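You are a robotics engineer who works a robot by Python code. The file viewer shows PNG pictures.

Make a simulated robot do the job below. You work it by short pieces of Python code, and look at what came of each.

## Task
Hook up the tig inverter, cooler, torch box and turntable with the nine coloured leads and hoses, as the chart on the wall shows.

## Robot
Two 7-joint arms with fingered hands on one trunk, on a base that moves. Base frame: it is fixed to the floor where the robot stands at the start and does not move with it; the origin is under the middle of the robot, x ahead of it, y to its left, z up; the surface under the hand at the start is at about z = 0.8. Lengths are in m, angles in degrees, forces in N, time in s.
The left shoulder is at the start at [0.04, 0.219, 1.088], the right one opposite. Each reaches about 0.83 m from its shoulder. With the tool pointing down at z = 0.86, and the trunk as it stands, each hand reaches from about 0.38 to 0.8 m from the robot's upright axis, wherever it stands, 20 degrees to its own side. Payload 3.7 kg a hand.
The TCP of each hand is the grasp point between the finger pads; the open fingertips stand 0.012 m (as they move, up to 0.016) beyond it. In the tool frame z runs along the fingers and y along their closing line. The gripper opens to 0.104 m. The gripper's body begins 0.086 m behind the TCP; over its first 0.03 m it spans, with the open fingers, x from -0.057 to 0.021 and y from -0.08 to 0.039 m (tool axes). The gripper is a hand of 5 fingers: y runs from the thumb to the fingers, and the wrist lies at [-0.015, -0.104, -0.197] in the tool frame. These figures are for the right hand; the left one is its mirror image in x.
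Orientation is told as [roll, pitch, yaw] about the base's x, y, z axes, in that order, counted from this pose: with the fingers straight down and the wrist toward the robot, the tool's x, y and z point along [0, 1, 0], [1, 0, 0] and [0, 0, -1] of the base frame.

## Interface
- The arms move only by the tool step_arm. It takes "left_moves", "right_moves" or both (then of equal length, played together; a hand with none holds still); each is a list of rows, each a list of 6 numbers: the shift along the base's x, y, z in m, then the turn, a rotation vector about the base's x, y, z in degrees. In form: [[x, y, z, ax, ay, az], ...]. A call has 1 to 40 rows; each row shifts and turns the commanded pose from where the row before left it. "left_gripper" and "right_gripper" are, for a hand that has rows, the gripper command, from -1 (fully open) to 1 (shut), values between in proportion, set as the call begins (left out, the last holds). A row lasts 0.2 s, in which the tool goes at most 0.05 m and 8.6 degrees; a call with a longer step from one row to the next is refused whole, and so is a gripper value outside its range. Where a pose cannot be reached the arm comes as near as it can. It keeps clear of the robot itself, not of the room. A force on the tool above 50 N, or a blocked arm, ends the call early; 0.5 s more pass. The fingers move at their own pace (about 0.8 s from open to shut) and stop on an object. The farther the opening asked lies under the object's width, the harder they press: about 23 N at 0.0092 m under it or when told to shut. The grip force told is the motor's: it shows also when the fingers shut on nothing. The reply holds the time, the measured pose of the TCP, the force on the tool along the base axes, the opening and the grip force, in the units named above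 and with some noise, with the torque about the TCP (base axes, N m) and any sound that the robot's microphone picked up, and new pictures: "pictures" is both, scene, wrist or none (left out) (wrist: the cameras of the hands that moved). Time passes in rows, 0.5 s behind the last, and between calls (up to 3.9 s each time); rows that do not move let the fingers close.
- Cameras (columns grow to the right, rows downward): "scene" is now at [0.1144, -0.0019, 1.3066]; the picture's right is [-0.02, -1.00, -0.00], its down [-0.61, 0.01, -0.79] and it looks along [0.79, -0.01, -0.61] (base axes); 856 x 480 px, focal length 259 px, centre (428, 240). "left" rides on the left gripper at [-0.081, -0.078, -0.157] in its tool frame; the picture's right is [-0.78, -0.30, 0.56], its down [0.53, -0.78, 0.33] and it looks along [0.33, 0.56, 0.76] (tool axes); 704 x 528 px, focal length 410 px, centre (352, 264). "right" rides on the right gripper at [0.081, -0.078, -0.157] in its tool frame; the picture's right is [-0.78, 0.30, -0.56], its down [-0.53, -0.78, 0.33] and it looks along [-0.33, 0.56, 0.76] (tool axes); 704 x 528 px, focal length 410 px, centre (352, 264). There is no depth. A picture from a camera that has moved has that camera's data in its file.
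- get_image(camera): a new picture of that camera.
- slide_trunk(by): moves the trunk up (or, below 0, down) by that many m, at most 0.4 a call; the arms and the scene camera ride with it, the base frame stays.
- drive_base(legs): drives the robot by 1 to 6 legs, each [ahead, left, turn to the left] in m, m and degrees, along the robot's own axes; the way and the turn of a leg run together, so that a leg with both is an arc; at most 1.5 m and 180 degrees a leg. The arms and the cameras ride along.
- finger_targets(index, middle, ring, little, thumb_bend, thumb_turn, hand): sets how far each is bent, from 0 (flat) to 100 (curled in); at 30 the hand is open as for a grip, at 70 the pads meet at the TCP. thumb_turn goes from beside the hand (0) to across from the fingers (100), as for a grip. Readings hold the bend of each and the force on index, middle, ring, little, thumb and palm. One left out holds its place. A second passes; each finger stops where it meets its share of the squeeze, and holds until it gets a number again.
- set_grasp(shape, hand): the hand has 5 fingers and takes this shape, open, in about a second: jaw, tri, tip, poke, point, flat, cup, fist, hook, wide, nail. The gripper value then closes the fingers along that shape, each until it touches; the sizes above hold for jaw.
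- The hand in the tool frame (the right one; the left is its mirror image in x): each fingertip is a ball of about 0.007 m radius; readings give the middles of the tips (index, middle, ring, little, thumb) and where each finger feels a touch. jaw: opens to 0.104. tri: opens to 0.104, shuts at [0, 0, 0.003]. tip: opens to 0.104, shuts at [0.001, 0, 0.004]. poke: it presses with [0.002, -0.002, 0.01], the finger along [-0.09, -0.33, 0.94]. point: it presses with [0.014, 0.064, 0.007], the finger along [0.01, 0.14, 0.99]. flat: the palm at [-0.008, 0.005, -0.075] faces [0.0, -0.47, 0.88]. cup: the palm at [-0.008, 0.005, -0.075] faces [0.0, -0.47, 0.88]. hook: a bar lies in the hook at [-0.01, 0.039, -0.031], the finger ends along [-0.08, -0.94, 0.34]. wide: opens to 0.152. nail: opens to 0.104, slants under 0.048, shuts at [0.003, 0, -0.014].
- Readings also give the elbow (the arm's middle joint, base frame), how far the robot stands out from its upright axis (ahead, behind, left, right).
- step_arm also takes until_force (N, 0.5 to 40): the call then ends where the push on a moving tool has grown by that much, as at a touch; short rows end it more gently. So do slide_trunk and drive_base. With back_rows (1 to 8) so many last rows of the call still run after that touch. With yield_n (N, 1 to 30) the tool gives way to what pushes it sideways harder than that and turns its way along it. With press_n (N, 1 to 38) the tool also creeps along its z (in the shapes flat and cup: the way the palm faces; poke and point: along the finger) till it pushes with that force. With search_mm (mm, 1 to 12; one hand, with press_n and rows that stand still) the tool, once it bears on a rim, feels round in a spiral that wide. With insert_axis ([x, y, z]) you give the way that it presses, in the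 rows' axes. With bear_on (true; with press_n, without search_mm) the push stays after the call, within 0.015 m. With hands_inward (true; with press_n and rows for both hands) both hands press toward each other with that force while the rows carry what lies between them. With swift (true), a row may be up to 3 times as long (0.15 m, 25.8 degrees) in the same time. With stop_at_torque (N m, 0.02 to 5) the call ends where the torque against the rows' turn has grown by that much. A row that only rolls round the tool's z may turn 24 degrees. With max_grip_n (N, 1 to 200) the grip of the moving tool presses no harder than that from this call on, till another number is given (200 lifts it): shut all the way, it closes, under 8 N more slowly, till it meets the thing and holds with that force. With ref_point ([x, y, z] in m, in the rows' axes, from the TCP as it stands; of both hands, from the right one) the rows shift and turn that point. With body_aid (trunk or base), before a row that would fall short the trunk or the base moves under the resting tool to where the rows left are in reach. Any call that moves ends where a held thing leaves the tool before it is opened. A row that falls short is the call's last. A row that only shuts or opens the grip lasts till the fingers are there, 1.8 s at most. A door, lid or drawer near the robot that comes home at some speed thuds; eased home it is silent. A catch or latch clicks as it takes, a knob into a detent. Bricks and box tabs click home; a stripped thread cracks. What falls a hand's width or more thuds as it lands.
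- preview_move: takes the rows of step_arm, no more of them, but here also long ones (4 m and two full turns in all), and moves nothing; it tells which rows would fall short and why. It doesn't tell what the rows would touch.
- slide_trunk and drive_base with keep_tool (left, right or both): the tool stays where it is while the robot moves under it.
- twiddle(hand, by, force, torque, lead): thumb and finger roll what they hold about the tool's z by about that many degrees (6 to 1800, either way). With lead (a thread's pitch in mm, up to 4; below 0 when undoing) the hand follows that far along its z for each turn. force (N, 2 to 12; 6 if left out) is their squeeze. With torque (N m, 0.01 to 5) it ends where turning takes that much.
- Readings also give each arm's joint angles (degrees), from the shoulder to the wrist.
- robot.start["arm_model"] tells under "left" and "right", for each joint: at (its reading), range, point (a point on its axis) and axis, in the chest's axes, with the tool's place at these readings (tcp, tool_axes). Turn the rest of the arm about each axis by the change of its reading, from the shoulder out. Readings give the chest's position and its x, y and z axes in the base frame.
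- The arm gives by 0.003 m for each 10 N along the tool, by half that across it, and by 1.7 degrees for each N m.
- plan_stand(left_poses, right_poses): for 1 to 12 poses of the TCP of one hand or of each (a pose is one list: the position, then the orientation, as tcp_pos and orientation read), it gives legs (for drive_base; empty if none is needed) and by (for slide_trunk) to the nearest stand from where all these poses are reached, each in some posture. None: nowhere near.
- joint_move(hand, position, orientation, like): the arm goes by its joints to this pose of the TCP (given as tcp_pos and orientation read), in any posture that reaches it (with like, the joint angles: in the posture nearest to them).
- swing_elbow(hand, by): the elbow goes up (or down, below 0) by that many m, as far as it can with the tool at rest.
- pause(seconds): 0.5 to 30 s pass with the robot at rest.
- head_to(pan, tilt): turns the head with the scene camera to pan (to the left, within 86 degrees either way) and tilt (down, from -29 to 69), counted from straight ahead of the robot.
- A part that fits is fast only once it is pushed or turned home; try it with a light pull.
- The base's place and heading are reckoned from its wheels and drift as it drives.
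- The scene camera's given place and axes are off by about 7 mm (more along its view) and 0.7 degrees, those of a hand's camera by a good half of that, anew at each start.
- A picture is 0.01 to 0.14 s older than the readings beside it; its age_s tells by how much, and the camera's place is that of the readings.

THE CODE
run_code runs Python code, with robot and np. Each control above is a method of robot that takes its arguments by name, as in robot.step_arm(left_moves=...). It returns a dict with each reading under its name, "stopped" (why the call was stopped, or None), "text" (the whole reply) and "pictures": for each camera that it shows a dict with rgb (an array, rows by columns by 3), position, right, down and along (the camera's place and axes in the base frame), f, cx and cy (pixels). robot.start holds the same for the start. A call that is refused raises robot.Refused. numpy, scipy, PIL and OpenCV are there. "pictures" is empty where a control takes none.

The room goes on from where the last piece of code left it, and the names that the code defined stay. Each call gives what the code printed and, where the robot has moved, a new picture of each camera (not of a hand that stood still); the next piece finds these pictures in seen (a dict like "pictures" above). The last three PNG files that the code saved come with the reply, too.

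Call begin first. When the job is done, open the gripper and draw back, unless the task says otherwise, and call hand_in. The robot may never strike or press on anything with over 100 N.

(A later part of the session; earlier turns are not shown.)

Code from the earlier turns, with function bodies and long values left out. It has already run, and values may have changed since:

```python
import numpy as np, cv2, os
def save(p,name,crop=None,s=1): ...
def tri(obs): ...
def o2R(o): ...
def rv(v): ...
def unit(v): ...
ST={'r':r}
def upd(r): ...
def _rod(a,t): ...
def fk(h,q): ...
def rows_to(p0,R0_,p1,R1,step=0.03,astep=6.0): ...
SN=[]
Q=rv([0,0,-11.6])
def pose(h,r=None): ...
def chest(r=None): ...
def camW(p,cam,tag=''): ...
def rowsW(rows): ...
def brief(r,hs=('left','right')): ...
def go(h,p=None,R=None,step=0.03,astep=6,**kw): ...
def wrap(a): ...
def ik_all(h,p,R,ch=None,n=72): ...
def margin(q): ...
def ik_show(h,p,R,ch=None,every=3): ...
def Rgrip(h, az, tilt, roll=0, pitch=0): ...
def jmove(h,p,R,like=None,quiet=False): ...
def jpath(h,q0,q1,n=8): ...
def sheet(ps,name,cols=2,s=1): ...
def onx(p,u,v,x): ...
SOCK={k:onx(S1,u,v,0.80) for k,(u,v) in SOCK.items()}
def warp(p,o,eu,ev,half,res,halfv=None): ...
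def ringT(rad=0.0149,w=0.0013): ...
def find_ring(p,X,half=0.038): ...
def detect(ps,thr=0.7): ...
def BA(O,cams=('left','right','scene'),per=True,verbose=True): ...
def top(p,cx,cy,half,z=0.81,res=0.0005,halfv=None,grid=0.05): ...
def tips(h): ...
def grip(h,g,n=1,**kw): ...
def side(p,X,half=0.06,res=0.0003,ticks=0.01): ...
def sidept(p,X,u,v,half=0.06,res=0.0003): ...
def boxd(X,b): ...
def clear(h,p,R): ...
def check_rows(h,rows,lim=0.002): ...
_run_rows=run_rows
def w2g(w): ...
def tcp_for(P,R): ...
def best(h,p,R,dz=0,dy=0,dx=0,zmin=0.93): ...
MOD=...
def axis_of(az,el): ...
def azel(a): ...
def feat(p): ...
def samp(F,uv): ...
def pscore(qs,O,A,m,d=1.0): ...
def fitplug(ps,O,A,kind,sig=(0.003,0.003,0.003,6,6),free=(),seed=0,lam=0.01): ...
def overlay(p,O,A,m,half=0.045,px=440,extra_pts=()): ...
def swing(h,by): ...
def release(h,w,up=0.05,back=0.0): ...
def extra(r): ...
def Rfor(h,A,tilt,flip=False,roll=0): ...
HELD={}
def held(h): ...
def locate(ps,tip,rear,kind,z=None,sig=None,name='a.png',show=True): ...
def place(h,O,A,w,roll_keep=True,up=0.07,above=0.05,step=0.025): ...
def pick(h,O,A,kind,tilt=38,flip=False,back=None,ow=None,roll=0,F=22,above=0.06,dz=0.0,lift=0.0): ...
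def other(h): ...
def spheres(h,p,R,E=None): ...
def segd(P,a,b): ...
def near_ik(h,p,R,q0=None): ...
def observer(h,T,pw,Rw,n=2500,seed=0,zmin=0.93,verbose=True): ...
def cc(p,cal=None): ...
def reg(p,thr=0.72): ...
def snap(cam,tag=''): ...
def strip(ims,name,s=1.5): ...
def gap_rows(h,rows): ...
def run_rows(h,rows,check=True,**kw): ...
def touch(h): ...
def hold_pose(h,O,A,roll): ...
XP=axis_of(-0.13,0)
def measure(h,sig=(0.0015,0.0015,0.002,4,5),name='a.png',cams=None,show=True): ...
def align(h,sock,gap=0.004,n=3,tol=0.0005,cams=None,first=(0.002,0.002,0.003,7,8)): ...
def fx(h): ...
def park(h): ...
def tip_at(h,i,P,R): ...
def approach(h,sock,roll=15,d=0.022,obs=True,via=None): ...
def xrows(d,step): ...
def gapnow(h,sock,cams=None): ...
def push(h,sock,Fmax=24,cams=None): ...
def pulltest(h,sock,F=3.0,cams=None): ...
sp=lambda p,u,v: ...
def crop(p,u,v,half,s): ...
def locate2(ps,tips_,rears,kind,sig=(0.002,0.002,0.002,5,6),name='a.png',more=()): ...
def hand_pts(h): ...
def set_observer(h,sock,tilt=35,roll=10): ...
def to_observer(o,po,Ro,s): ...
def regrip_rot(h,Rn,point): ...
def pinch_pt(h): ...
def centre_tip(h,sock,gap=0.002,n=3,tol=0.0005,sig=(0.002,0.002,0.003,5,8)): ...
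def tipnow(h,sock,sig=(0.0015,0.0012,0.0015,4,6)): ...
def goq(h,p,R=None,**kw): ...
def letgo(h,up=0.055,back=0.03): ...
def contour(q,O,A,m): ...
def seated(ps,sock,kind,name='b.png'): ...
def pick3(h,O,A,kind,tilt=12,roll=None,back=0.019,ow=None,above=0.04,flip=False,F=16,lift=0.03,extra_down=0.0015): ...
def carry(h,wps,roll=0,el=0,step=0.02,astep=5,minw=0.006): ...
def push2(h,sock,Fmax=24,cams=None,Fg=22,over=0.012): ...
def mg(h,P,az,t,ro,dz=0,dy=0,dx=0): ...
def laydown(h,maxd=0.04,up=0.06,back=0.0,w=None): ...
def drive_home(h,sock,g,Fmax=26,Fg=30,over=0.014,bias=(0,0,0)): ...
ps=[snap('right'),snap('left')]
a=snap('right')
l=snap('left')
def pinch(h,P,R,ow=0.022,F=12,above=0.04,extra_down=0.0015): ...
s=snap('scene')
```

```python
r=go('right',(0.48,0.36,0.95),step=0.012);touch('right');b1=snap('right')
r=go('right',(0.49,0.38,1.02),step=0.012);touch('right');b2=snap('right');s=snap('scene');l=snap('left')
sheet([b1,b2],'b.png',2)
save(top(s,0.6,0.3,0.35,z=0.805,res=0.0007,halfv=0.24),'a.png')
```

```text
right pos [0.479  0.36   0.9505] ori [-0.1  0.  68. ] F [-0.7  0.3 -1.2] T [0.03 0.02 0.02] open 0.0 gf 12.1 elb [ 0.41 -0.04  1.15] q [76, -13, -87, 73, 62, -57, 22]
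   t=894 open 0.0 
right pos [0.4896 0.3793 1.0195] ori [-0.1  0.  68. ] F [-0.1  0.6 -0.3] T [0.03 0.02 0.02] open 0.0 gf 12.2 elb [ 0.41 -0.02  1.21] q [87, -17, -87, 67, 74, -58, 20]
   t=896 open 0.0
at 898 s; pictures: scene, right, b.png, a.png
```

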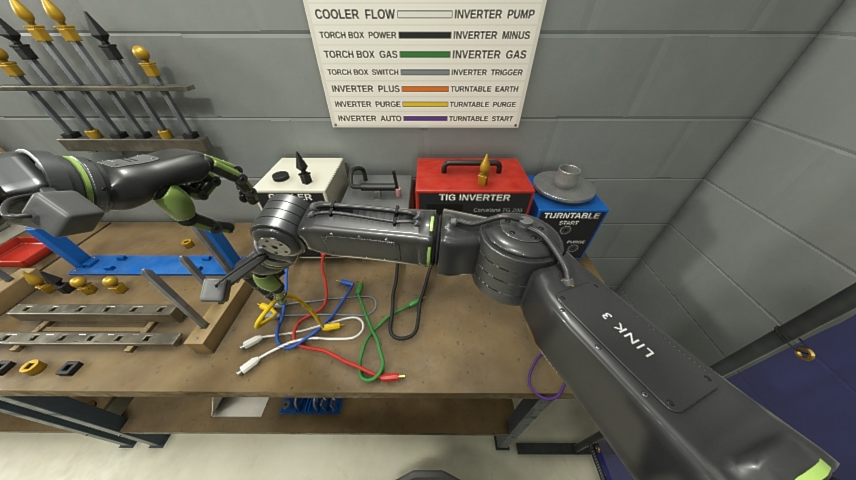

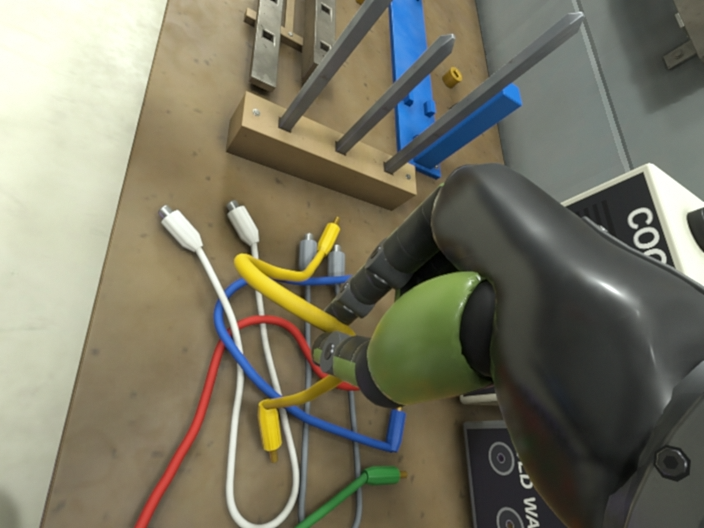

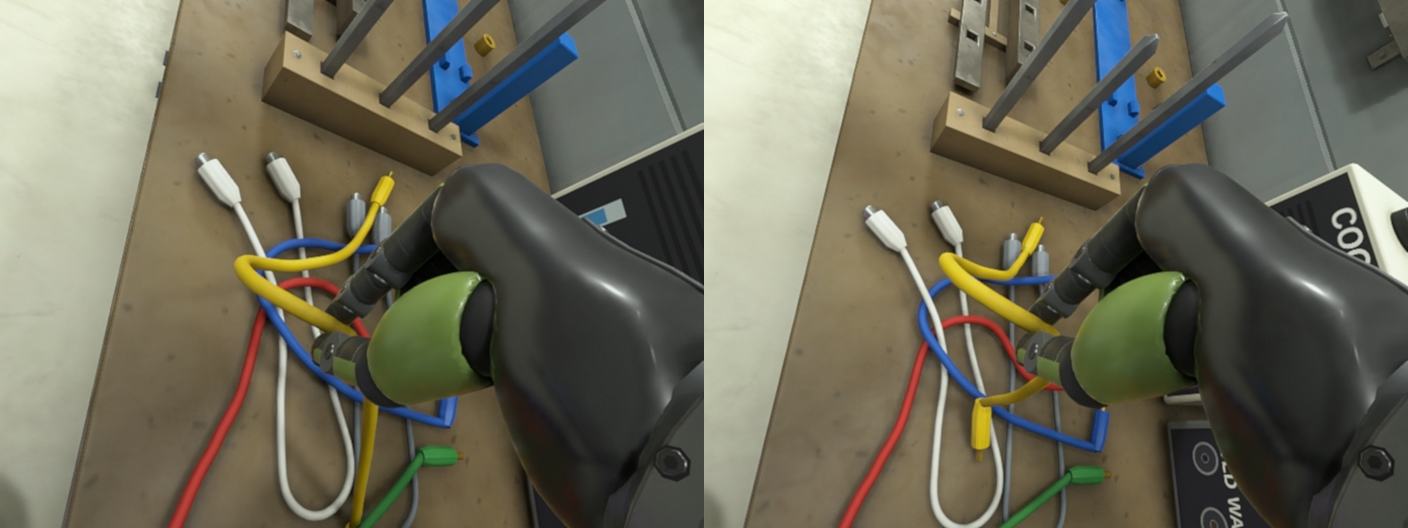

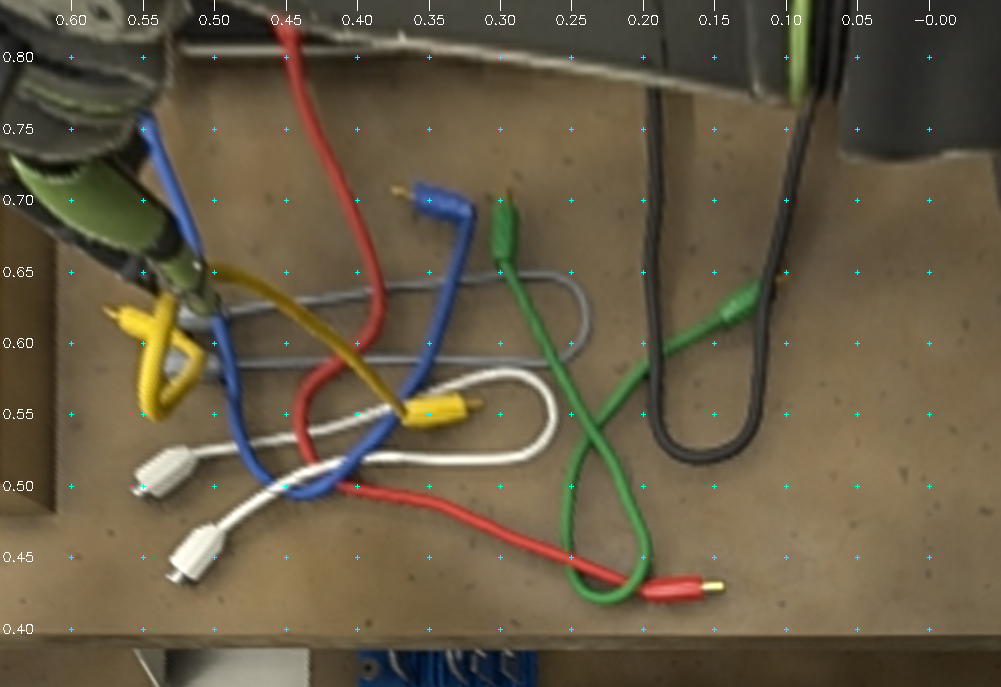

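```python
r=go('right',(0.53,0.38,1.15),Rgrip('right',140,0,0),step=0.015);b1=snap('scene')
r=go('right',(0.58,0.15,1.17),Rgrip('right',110,0,0),step=0.015);b2=snap('scene')
r=go('right',(0.62,-0.05,1.17),Rgrip('right',90,0,0),step=0.015);upd(robot.pause(seconds=1));b3=snap('scene');l=snap('left')
sheet([b1,b2,b3,l],'b.png',2)
```

```text
Traceback (most recent call last):
  File "code124", line 1, in <module>
    r=go('right',(0.53,0.38,1.15),Rgrip('right',140,0,0),step=0.015);b1=snap('scene')
  File "code10", line 42, in go
    return run_rows(h,rows_to(p0,Rc,p,R,step,astep),**kw)
  File "code45", line 11, in run_rows
    if gap_rows(h,rows)<0.015: raise RuntimeError('too near the other hand %.3f'%gap_rows(h,rows))
                               ^^^^^^^^^^^^^^^^^^^^^^^^^^^^^^^^^^^^^^^^^^^^^^^^^^^^^^^^^^^^^^^^^^^
RuntimeError: too near the other hand -0.016
at 898 s; pictures: none, as the robot has not moved
```

```python
brief(ST['r'])
p,R=pose('left');_run_rows('left',rows_to(p,R,(0.50,0.58,1.27),R,0.025,6));brief(ST['r'],['left'])
r=go('right',(0.53,0.36,1.15),Rgrip('right',140,0,0),step=0.015);b1=snap('scene')
r=go('right',(0.58,0.15,1.17),Rgrip('right',110,0,0),step=0.015);b2=snap('scene')
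r=go('right',(0.62,-0.05,1.17),Rgrip('right',90,0,0),step=0.015);upd(robot.pause(seconds=1));b3=snap('scene');l=snap('left')
sheet([b1,b2,b3,l],'b.png',2)
```

```text
left pos [0.5182 0.3809 1.2001] ori [ -0.2 -24.7 -20. ] F [ 0.8  0.6 -0.1] T [ 0.01  0.01 -0.01] open 0.037 gf 0.1 elb [0.14 0.62 1.23] q [105, 88, -78, 129, 82, -53, 27]
right pos [0.4896 0.3793 1.0195] ori [-0.1  0.  68. ] F [-0.1  0.6 -0.3] T [0.03 0.02 0.02] open 0.0 gf 12.2 elb [ 0.41 -0.02  1.21] q [87, -17, -87, 67, 74, -58, 20]
left pos [0.5001 0.5798 1.2713] ori [ -0.2 -24.7 -20. ] F [ 0.  -0.5 -0.4] T [ 0.    0.   -0.02] open 0.037 gf 0.0 elb [0.11 0.63 1.23] q [107, 94, -68, 93, 111, -70, -18]
left pos [0.5001 0.5798 1.2713] ori [ -0.2 -24.7 -20. ] F [ 0.  -0.5 -0.4] T [ 0.    0.   -0.02] open 0.037 gf 0.0 elb [0.11 0.63 1.23] q [107, 94, -68, 93, 111, -70, -18]
right pos [0.5311 0.3609 1.1495] ori [-0.1  0.2 50.2] F [ 0.4  0.1 -0.9] T [-0.01 -0.    0.02] open 0.0 gf 12.1 elb [ 0.4  -0.01  1.3 ] q [105, -18, -83, 60, 83, -67, 32]
right pos [0.5798 0.1501 1.1721] ori [-0.1 -0.2 20.3] F [ 0.1 -0.2 -0.3] T [-0.01  0.03  0.  ] open 0.0 gf 11.8 elb [ 0.41 -0.18  1.33] q [111, 14, -88, 91, 78, -77, 61]
right pos [ 0.6182 -0.0513  1.1696] ori [ 0.2  0.  -0.5] F [-0.7  0.3 -1.3] T [-0.02 -0.    0.04] open 0.0 gf 11.7 elb [ 0.36 -0.31  1.32] q [112, 39, -92, 100, 76, -81, 62]
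at 914 s; pictures: scene, right, left, b.png
```

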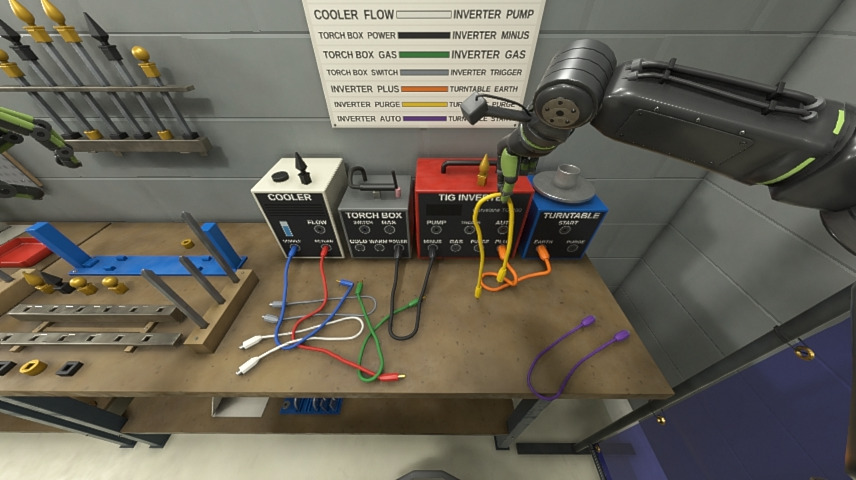

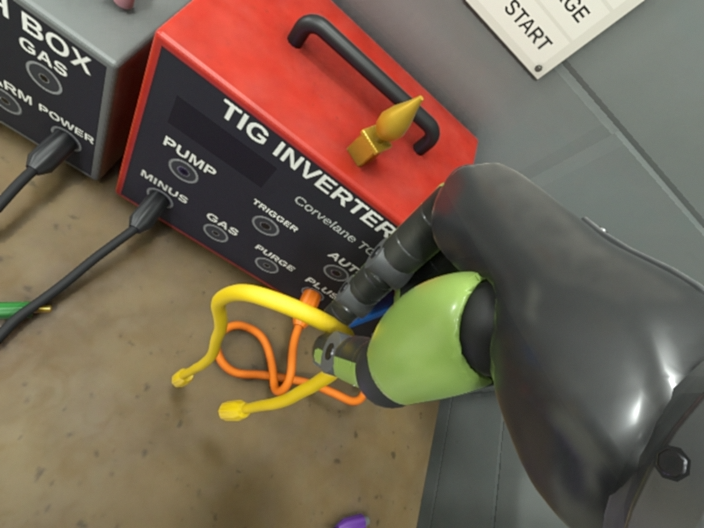

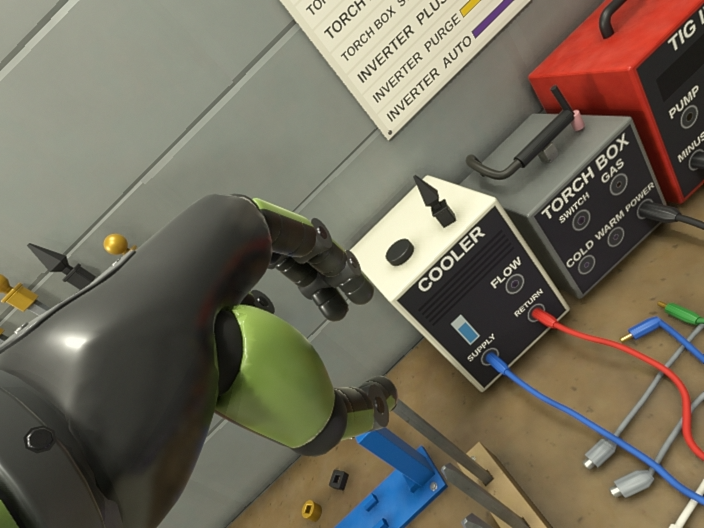

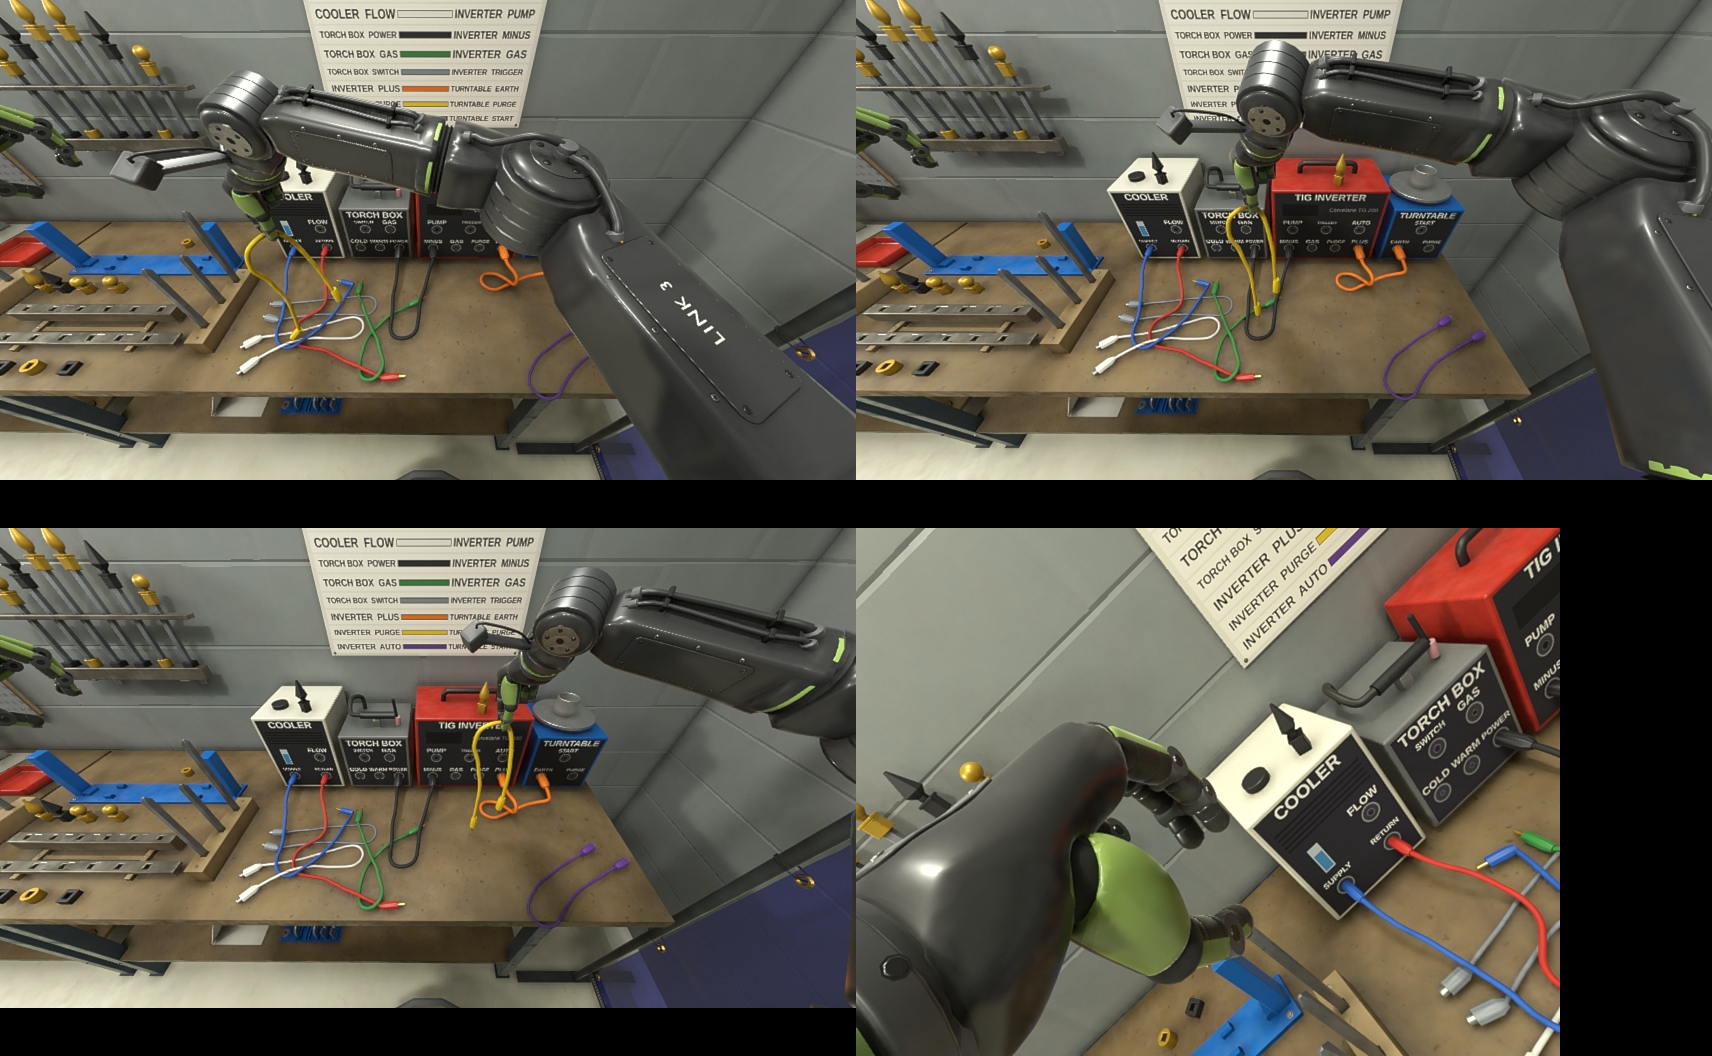

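```python
s=snap('scene');a=snap('right')
Y1,e=tri([(cc(s),477,296),(cc(a),178,384)]);Y2,e2=tri([(cc(s),499,278),(cc(a),224,409)]);print(Y1,e,Y2,e2)
p,R=pose('right');o1=Y1-p;o2=Y2-p
t1=np.array([0.64,-0.02,0.80])-o1;t2=np.array([0.64,-0.21,0.80])-o2;print(t1,t2)
go('right',t1+[0,0,0.005],step=0.015);b1=snap('scene')
go('right',(t1+t2)/2+[0,0.03,-0.01],step=0.012,quiet=True);go('right',t2,step=0.012);b2=snap('scene')
sheet([b1,b2],'b.png',2)
```

```text
[ 0.6274 -0.0463  0.8376] [array([0.9, 0. ]), array([-2. , -1.2])] [ 0.6064 -0.0803  0.9399] [array([-0.5,  0. ]), array([1.1, 0.6])]
[ 0.6311 -0.0242  1.1336] [ 0.6521 -0.1801  1.0313]
right pos [ 0.6322 -0.0246  1.1359] ori [ 0.1  0.  -0.4] F [ 0.1  0.7 -0.3] T [ 0.01 -0.01 -0.03] open 0.0 gf 12.0 elb [ 0.38 -0.29  1.3 ] q [108, 35, -93, 98, 72, -79, 66]
right pos [ 0.6521 -0.1781  1.0314] ori [ 0.1  0.  -0.4] F [-0.2 -0.9  0. ] T [-0.03  0.04  0.01] open 0.0 gf 11.9 elb [ 0.32 -0.38  1.25] q [100, 55, -101, 98, 67, -60, 51]
at 927 s; pictures: scene, right, b.png
```

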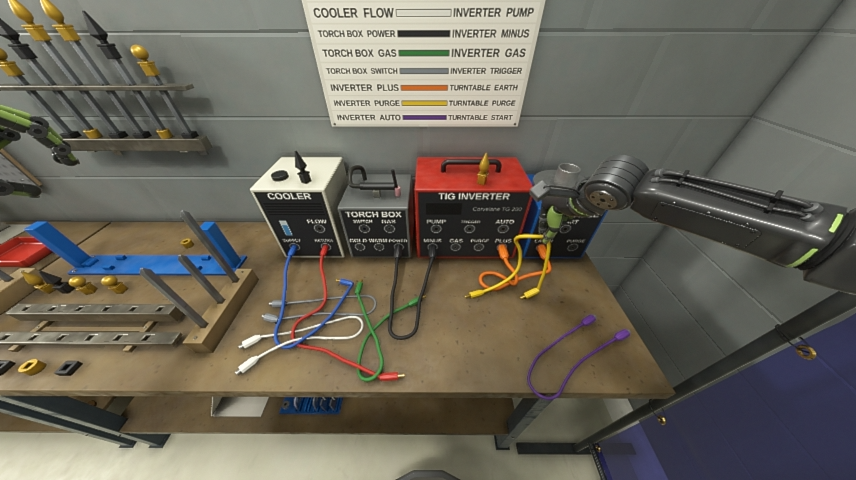

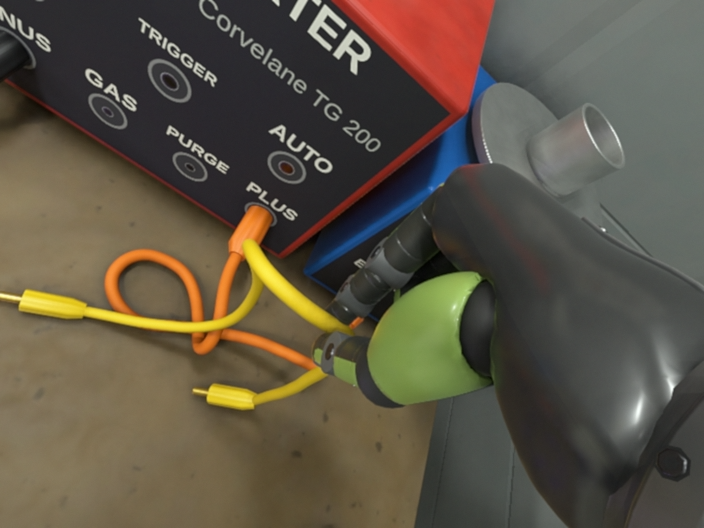

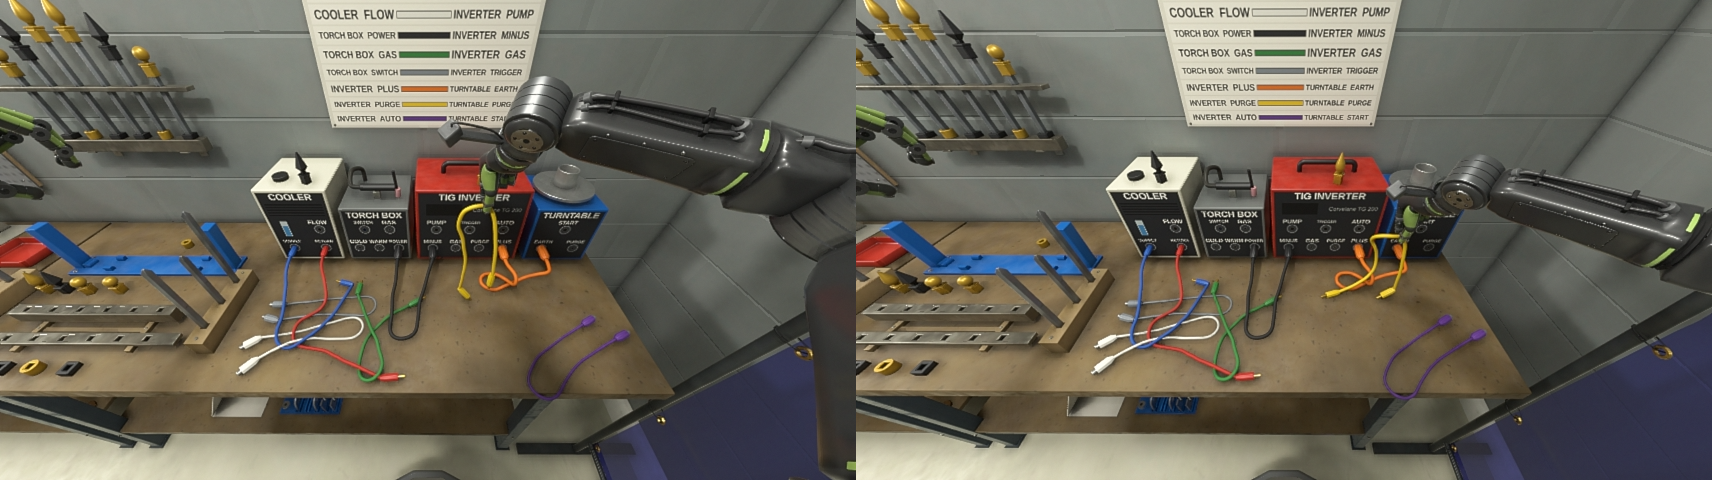

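```python
go('right',(0.55,-0.22,0.98),step=0.012)
go('right',(0.48,-0.24,0.90),step=0.012)
assert (Q.T@ST['r']['right_elbow'])[1]>-0.47
go('right',(0.445,-0.24,0.828),step=0.012)
s=snap('scene');save(top(s,0.6,-0.15,0.32,z=0.805,res=0.0007,halfv=0.24),'a.png')
```

```text
right pos [ 0.5502 -0.222   0.9802] ori [ 0.2  0.  -0.4] F [-0.3  1.2  0.3] T [-0.02 -0.02  0.  ] open 0.0 gf 12.0 elb [ 0.23 -0.43  1.23] q [94, 74, -103, 119, 55, -57, 57]
right pos [ 0.4805 -0.2401  0.8997] ori [ 0.1  0.  -0.4] F [ 0.6 -0.3 -0.2] T [-0.    0.01  0.  ] open 0.0 gf 12.4 elb [ 0.18 -0.45  1.21] q [81, 83, -108, 127, 36, -48, 68]
right pos [ 0.443  -0.2404  0.83  ] ori [ 0.1  0.  -0.4] F [0.1 0.  0. ] T [-0.05  0.02  0.04] open 0.0 gf 12.1 elb [ 0.18 -0.44  1.19] q [68, 81, -112, 124, 14, -44, 84]
at 935 s; pictures: scene, right, a.png
```

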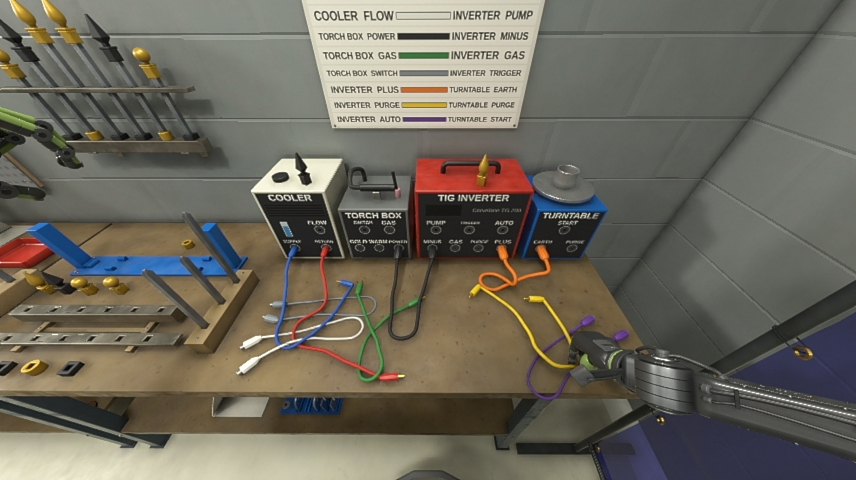

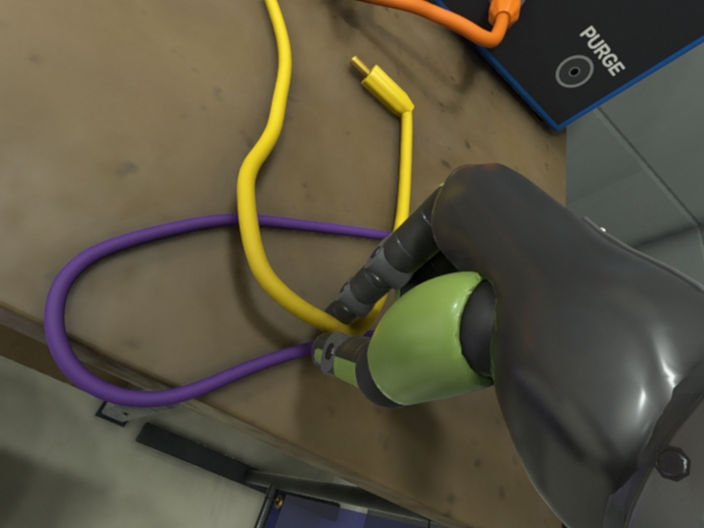

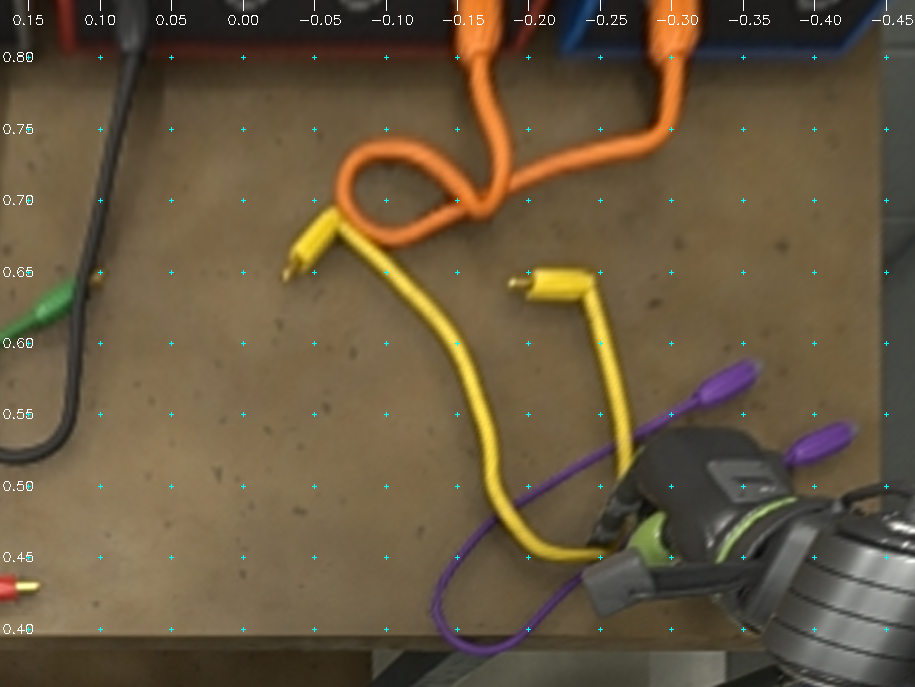

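```python
go('right',(0.43,-0.24,0.822),step=0.008,quiet=True)
grip('right',w2g(0.03),n=3,quiet=True);goq('right',(0.45,-0.24,0.92),step=0.02,quiet=True)
go('right',(0.58,-0.21,0.93),quiet=True)
swing('right',-0.1)
upd(robot.set_grasp(shape='tri',hand='right'))
go('right',(0.615,-0.26,0.875),Rgrip('right',80,18),g=w2g(0.026))
a=snap('right');save(a,'b.png',s=1.5);save(top(a,0.62,-0.15,0.16,z=0.808,res=0.0004,halfv=0.1),'a.png')
```

```text
right pos [ 0.5817 -0.2094  0.9274] ori [ 0.2  0.  -0.4] F [-0.6 -0.1 -0.1] T [-0.    0.01  0.05] open 0.0317 gf 0.0 elb [ 0.24 -0.4   1.1 ] q [40, 60, -46, 110, 44, -68, 44]
right pos [ 0.6138 -0.262   0.8753] ori [ 18.1  -0.4 -10.1] F [ 0.5  0.  -0.2] T [0.01 0.02 0.04] open 0.0296 gf 2.4 elb [ 0.22 -0.4   1.09] q [32, 62, -41, 92, 58, -45, 40]
at 945 s; pictures: scene, right, b.png, a.png
```

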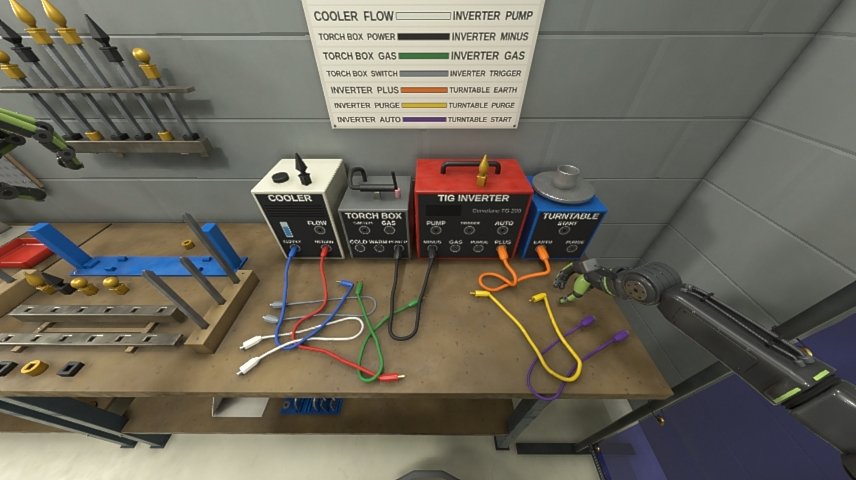

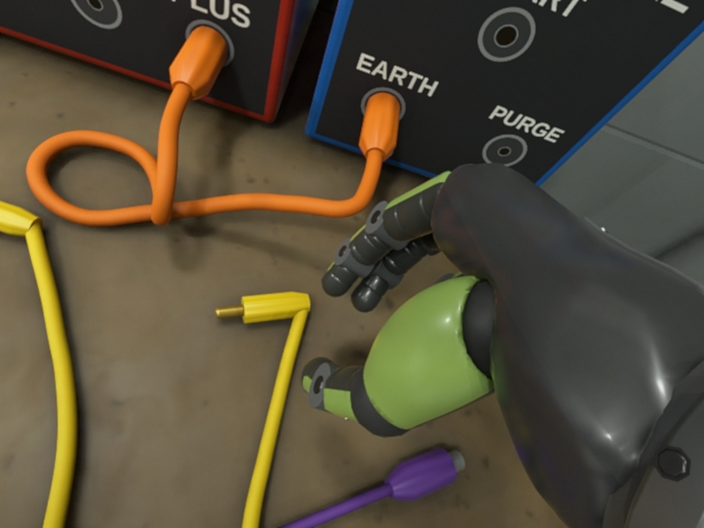

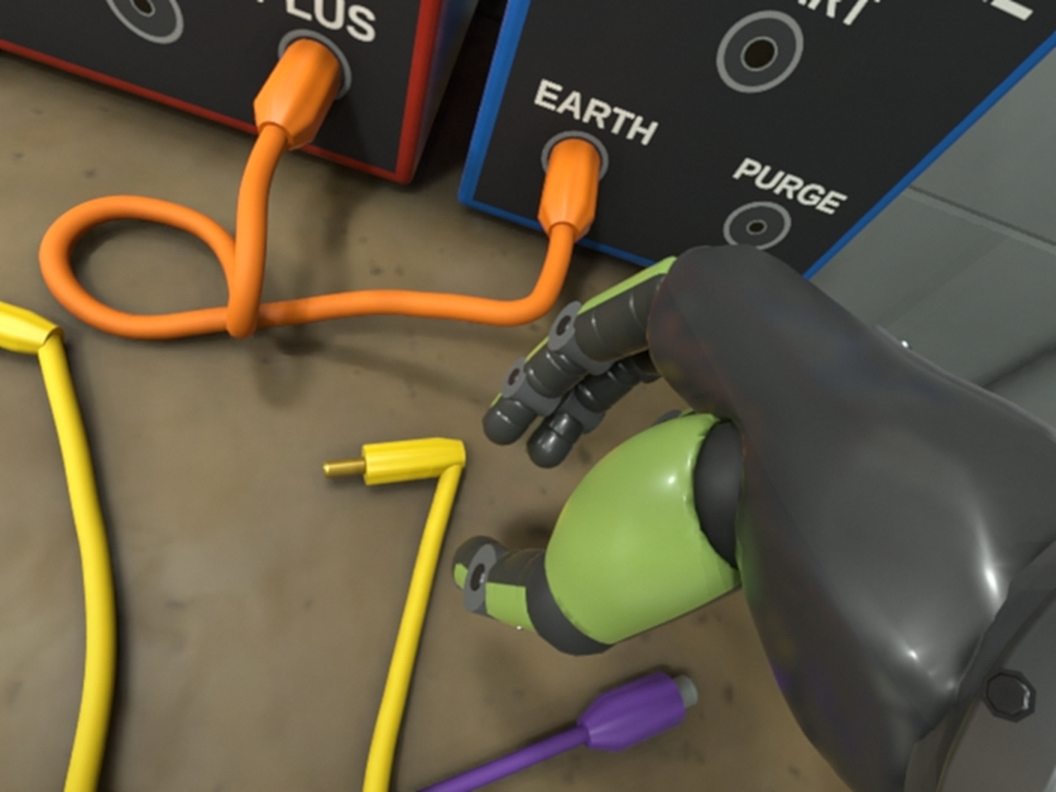

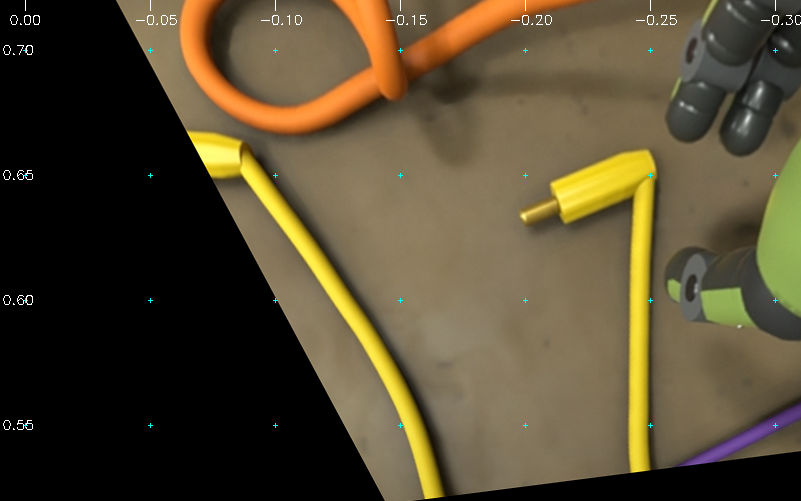

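```python
Oy,Ay=locate([a],(217,313),(309,301),'hose')
G=Oy-0.0175*Ay;Af=axis_of(90,0)
try: pick3('right',G+0.0175*Af,Af,'hose',tilt=20,back=0.0175,ow=0.031,F=14,lift=0.02)
except Exception as e: print('ERR',e)
O,A,s=measure('right',cams=('right','scene'),sig=(0.002,0.002,0.002,8,5),name='b.png');print(O,azel(A),s,HELD['right']['O'],HELD['right']['A'])
```

```text
plug [ 0.6383 -0.2123  0.808 ] [113.1  -0.1] score 0.732
   roll -10 down [1.6 0.4 6.3] touched True
   shut [-0.1  2.1  6.5] F [0.  0.4 2.8]
   t=952 open 9.9 I(5N)[6, 4, 6] M(4N)[-10, 10, 6] T(9N)[1, -8, 5]
   t=953 open 3.4 M(2N)[-12, 4, 8]
ERR stopped in row 3 (right hand): the held thing left the tool; the commanded pose is now the measured one
[ 0.6424 -0.2105  0.8156] (np.float64(87.67345366961574), np.float64(-2.006814996470202)) 0.558 [ 0.0125 -0.0042  0.0177] [0.9248 0.0338 0.379 ]
at 954 s; pictures: scene, right, a.png, b.png
```

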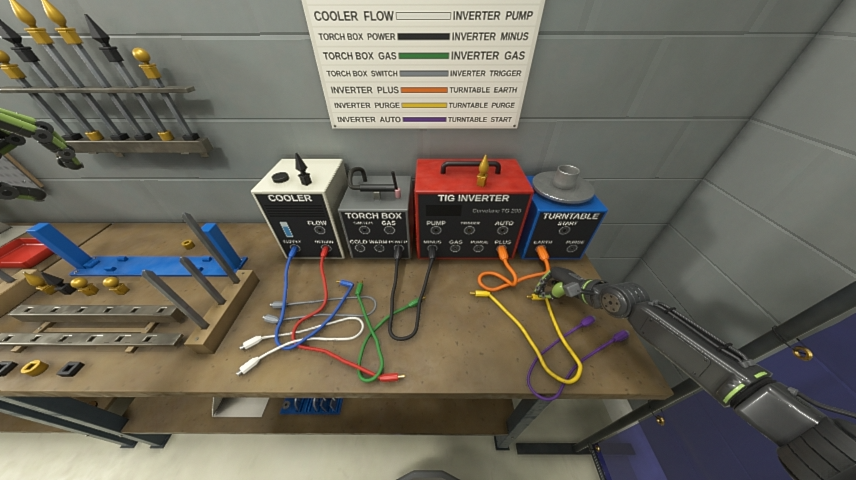

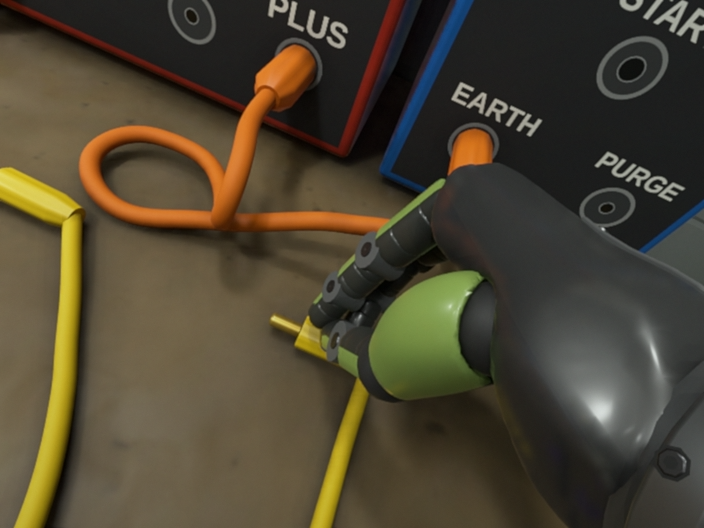

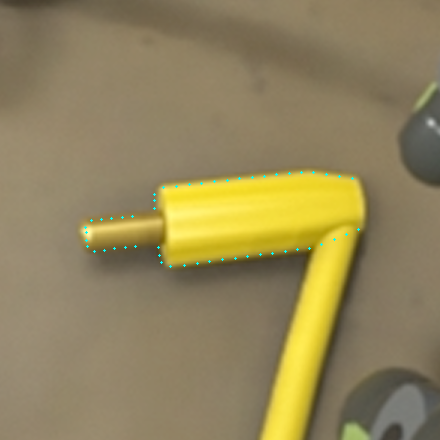

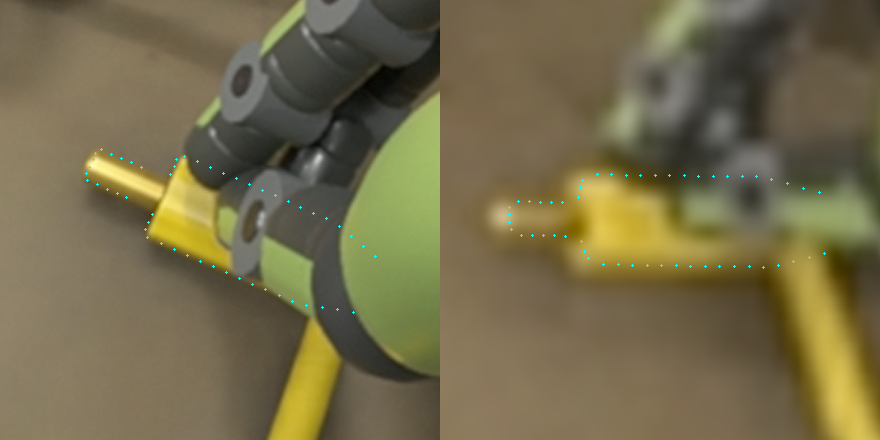

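```python
def pick4(h,O,A,kind,tilt=18,roll=None,back=0.019,ow=None,above=0.035,flip=False,F=14,lift=0.02,extra_down=0.0012):
    m=MOD[kind];ow=ow or 2*m['rb']+0.008;G=np.asarray(O)-back*np.asarray(A);t=np.radians(abs(tilt))
    if roll is None: roll=-np.degrees(np.arcsin((9*np.sin(t)+1.0*np.cos(t))/(2*(m['rb']*1000+8.5))))
    R=Rfor(h,A,tilt,flip,roll);T=tcp_for(G,R)
    goq(h,T+[0,0,above],R,g=w2g(ow),quiet=True)
    go(h,T+[0,0,0.016],R,step=0.02,quiet=True)
    for i in range(2):
        upd(robot.pause(seconds=0.5));f=np.array(ST['r'][h+'_fingertips']);ym=((f[0,1]+f[1,1])/2+f[4,1])/2
        e=T+[0,0,0.016]-R[:,1]*ym-pose(h)[0];e[2]=0
        if np.linalg.norm(e)<0.0012:break
        run_rows(h,[list(e)+[0,0,0]],check=False,quiet=True)
    dz=lambda:((pose(h)[0]-T)*1000).round(1)
    d=pose(h)[0][2]-T[2];n=int(d/0.003)+1
    r=run_rows(h,[[0,0,-d/n,0,0,0]]*n,until_force=3,check=False,quiet=True)
    print('   roll %.0f'%roll,'down',dz(),'touched',bool(r['stopped']),end='')
    r=grip(h,w2g(2*m['rb']+0.0025),n=2,max_grip_n=F,quiet=True)
    for i in range(4):
        F_=(Q.T@r[h+'_ft_force'])[2];d=pose(h)[0][2]-T[2]
        if F_>2.5 or d<0.0003:break
        r=run_rows(h,[[0,0,-min(extra_down,d+0.0004),0,0,0],[0]*6,[0]*6],check=False,quiet=True)
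    print('  half',dz(),'Fz %.1f'%(Q.T@r[h+'_ft_force'])[2],'open',r[h+'_opening'])
    r=grip(h,1.0,n=4,max_grip_n=F,quiet=True);print('   shut',dz(),'F',np.round(Q.T@r[h+'_ft_force'],1),end='');touch(h)
    p,Rm=pose(h);HELD[h]=dict(O=Rm.T@(np.asarray(O)-p),A=Rm.T@np.asarray(A),kind=kind)
    run_rows(h,[[0,0,0.003,0,0,0]]*3+[[0]*6]*2,check=False,quiet=True);touch(h)
    if lift: run_rows(h,[[0,0,lift/3,0,0,0]]*3,quiet=True);touch(h)
    if ST['r'][h+'_opening']<0.004: raise RuntimeError('lost it')
def refit(h,O,A,kind,sig=(0.004,0.005,0.0003,10,1),name='a.png',extra=()):
    a=snap(h);O,A,m,sc=fitplug([a]+list(extra),[O[0],O[1],0.8+MOD[kind]['rb']],axis_of(azel(A)[0],0),kind,sig=sig);print('   plug',O.round(4),np.round(azel(A),1),sc)
    sheet([overlay(x,O,A,m) for x in [a]+list(extra)],name,1+len(extra));return O,A,sc
p,R=pose('right');goq('right',p+[-0.012,-0.025,0.035],R,g=w2g(0.026),quiet=True)
Oy,Ay,sc=refit('right',O,A,'hose')
if sc>0.55:
    try: pick4('right',Oy,Ay,'hose',tilt=17,back=0.018)
    except Exception as e: print('ERR',e)
```

```text
plug [ 0.6474 -0.2113  0.8081] [89.7  0.2] 0.716
   roll -6 down [-2.2  1.6  5. ] touched True  half [-1.1  0.7  3.6] Fz 3.1 open 0.0182
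   shut [-0.4  0.2  2.7] F [-0.1  0.7  2.6]   t=962 open 8.8 I(5N)[8, 8, 6] M(9N)[-9, 7, 5] T(13N)[0, -7, 4]
   t=963 open 8.4 I(5N)[8, 7, 6] M(8N)[-9, 9, 4] T(13N)[0, -7, 4]
   t=965 open 8.4 I(5N)[7, 6, 6] M(8N)[-9, 8, 4] T(13N)[0, -8, 5]
at 965 s; pictures: scene, right, a.png
```

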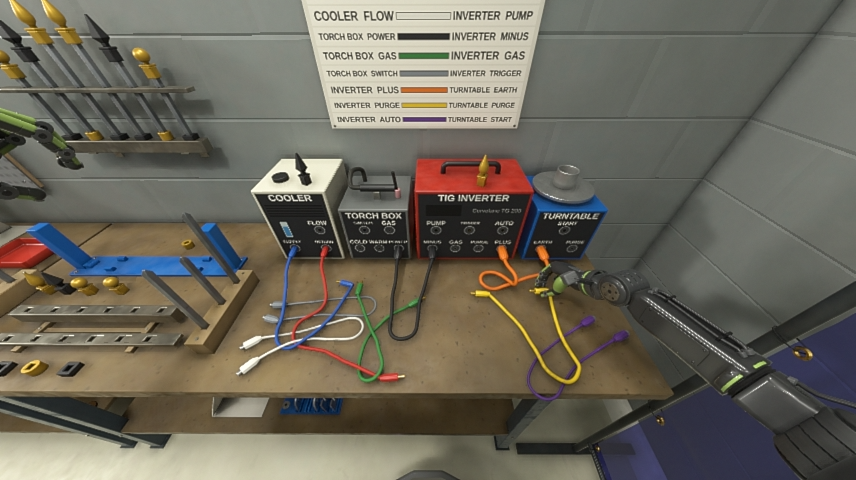

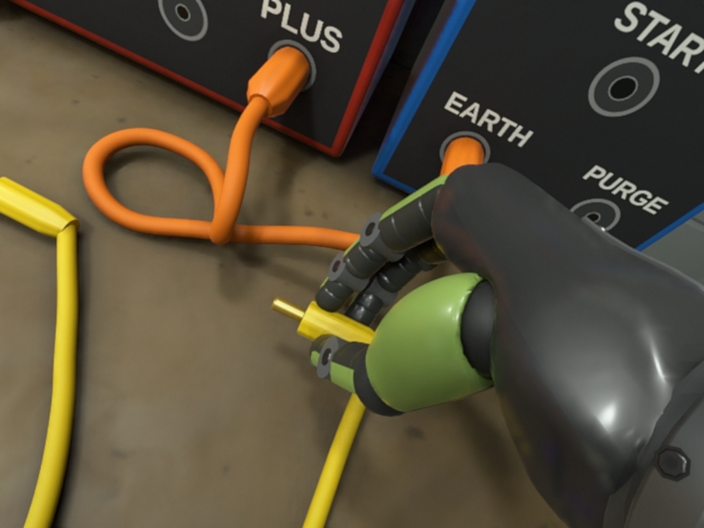

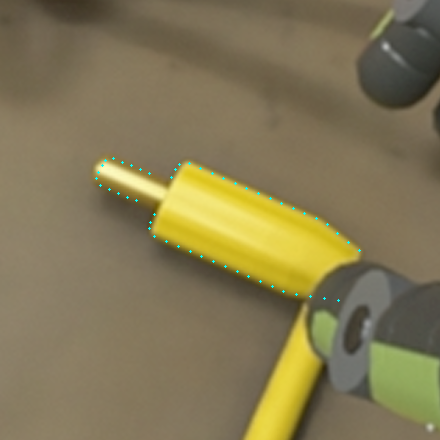

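```python
pa=[v for v in SN.values()] if False else None
carry('right',[(0.67,-0.27,0.87,50),(0.72,-0.35,0.87,5)],roll=3);brief(ST['r'],['right'])
O,A,s=measure('right',cams=('right','scene'),sig=(0.002,0.002,0.002,6,6),name='b.png');print(O,azel(A),s,HELD['right']['O'],HELD['right']['A'])
for ro in (0,10): print(ro,clear('right',*hold_pose('right',SOCK['TPURGE'],XP,ro))[:3])
O,A,m,sc=fitplug(HELD['right']['ps'][:1],O,A,'hose',sig=(0.001,0.001,0.0005,2,2),free=('rp','Lp'));print(m,sc)
o,po,Ro,s_=set_observer('right','TPURGE',25,5)
```

```text
at [ 0.67 -0.27  0.87] 50 F [-0.1  0.9 -0.6]   t=967 open 8.4 I(5N)[8, 7, 6] M(8N)[-8, 8, 4] T(13N)[0, -8, 4]
  at [ 0.72 -0.35  0.87] 5 F [-0.6  0.3  0.1]   t=969 open 8.4 I(5N)[8, 7, 6] M(8N)[-9, 7, 4] T(13N)[0, -7, 4]
right pos [ 0.7017 -0.3517  0.8767] ori [ 17.2   3.2 -84.8] F [-0.6  0.3  0.1] T [-0.03 -0.02  0.03] open 0.0084 gf 14.1 elb [ 0.33 -0.3   1.05] q [48, 35, -35, 63, 12, -83, 101]
[ 0.7192 -0.3484  0.8701] (np.float64(2.930600912011883), np.float64(-1.5807053206136397)) 0.533 [ 0.0149 -0.0013  0.0116] [0.9467 0.0411 0.3196]
0 [(np.float64(-0.0059), 'cam', 'disc'), (np.float64(0.0116), 'index', 'turntable'), (np.float64(0.014), 'thenar', 'turntable')]
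10 [(np.float64(0.0059), 'cam', 'disc'), (np.float64(0.0116), 'index', 'turntable'), (np.float64(0.014), 'thenar', 'turntable')]
{'rp': 0.001660758215906591, 'Lp': 0.014431575939959805, 'rb': 0.008, 'Lb': 0.031, 'rt': 0.005, 'Lt': 0.042} 0.491
observer [ 0.6963 -0.0481  0.9595] [ 23. -60. -72.] dist 0.49 angle 60 gap 0.16 margin 21
at 969 s; pictures: scene, right, b.png
```

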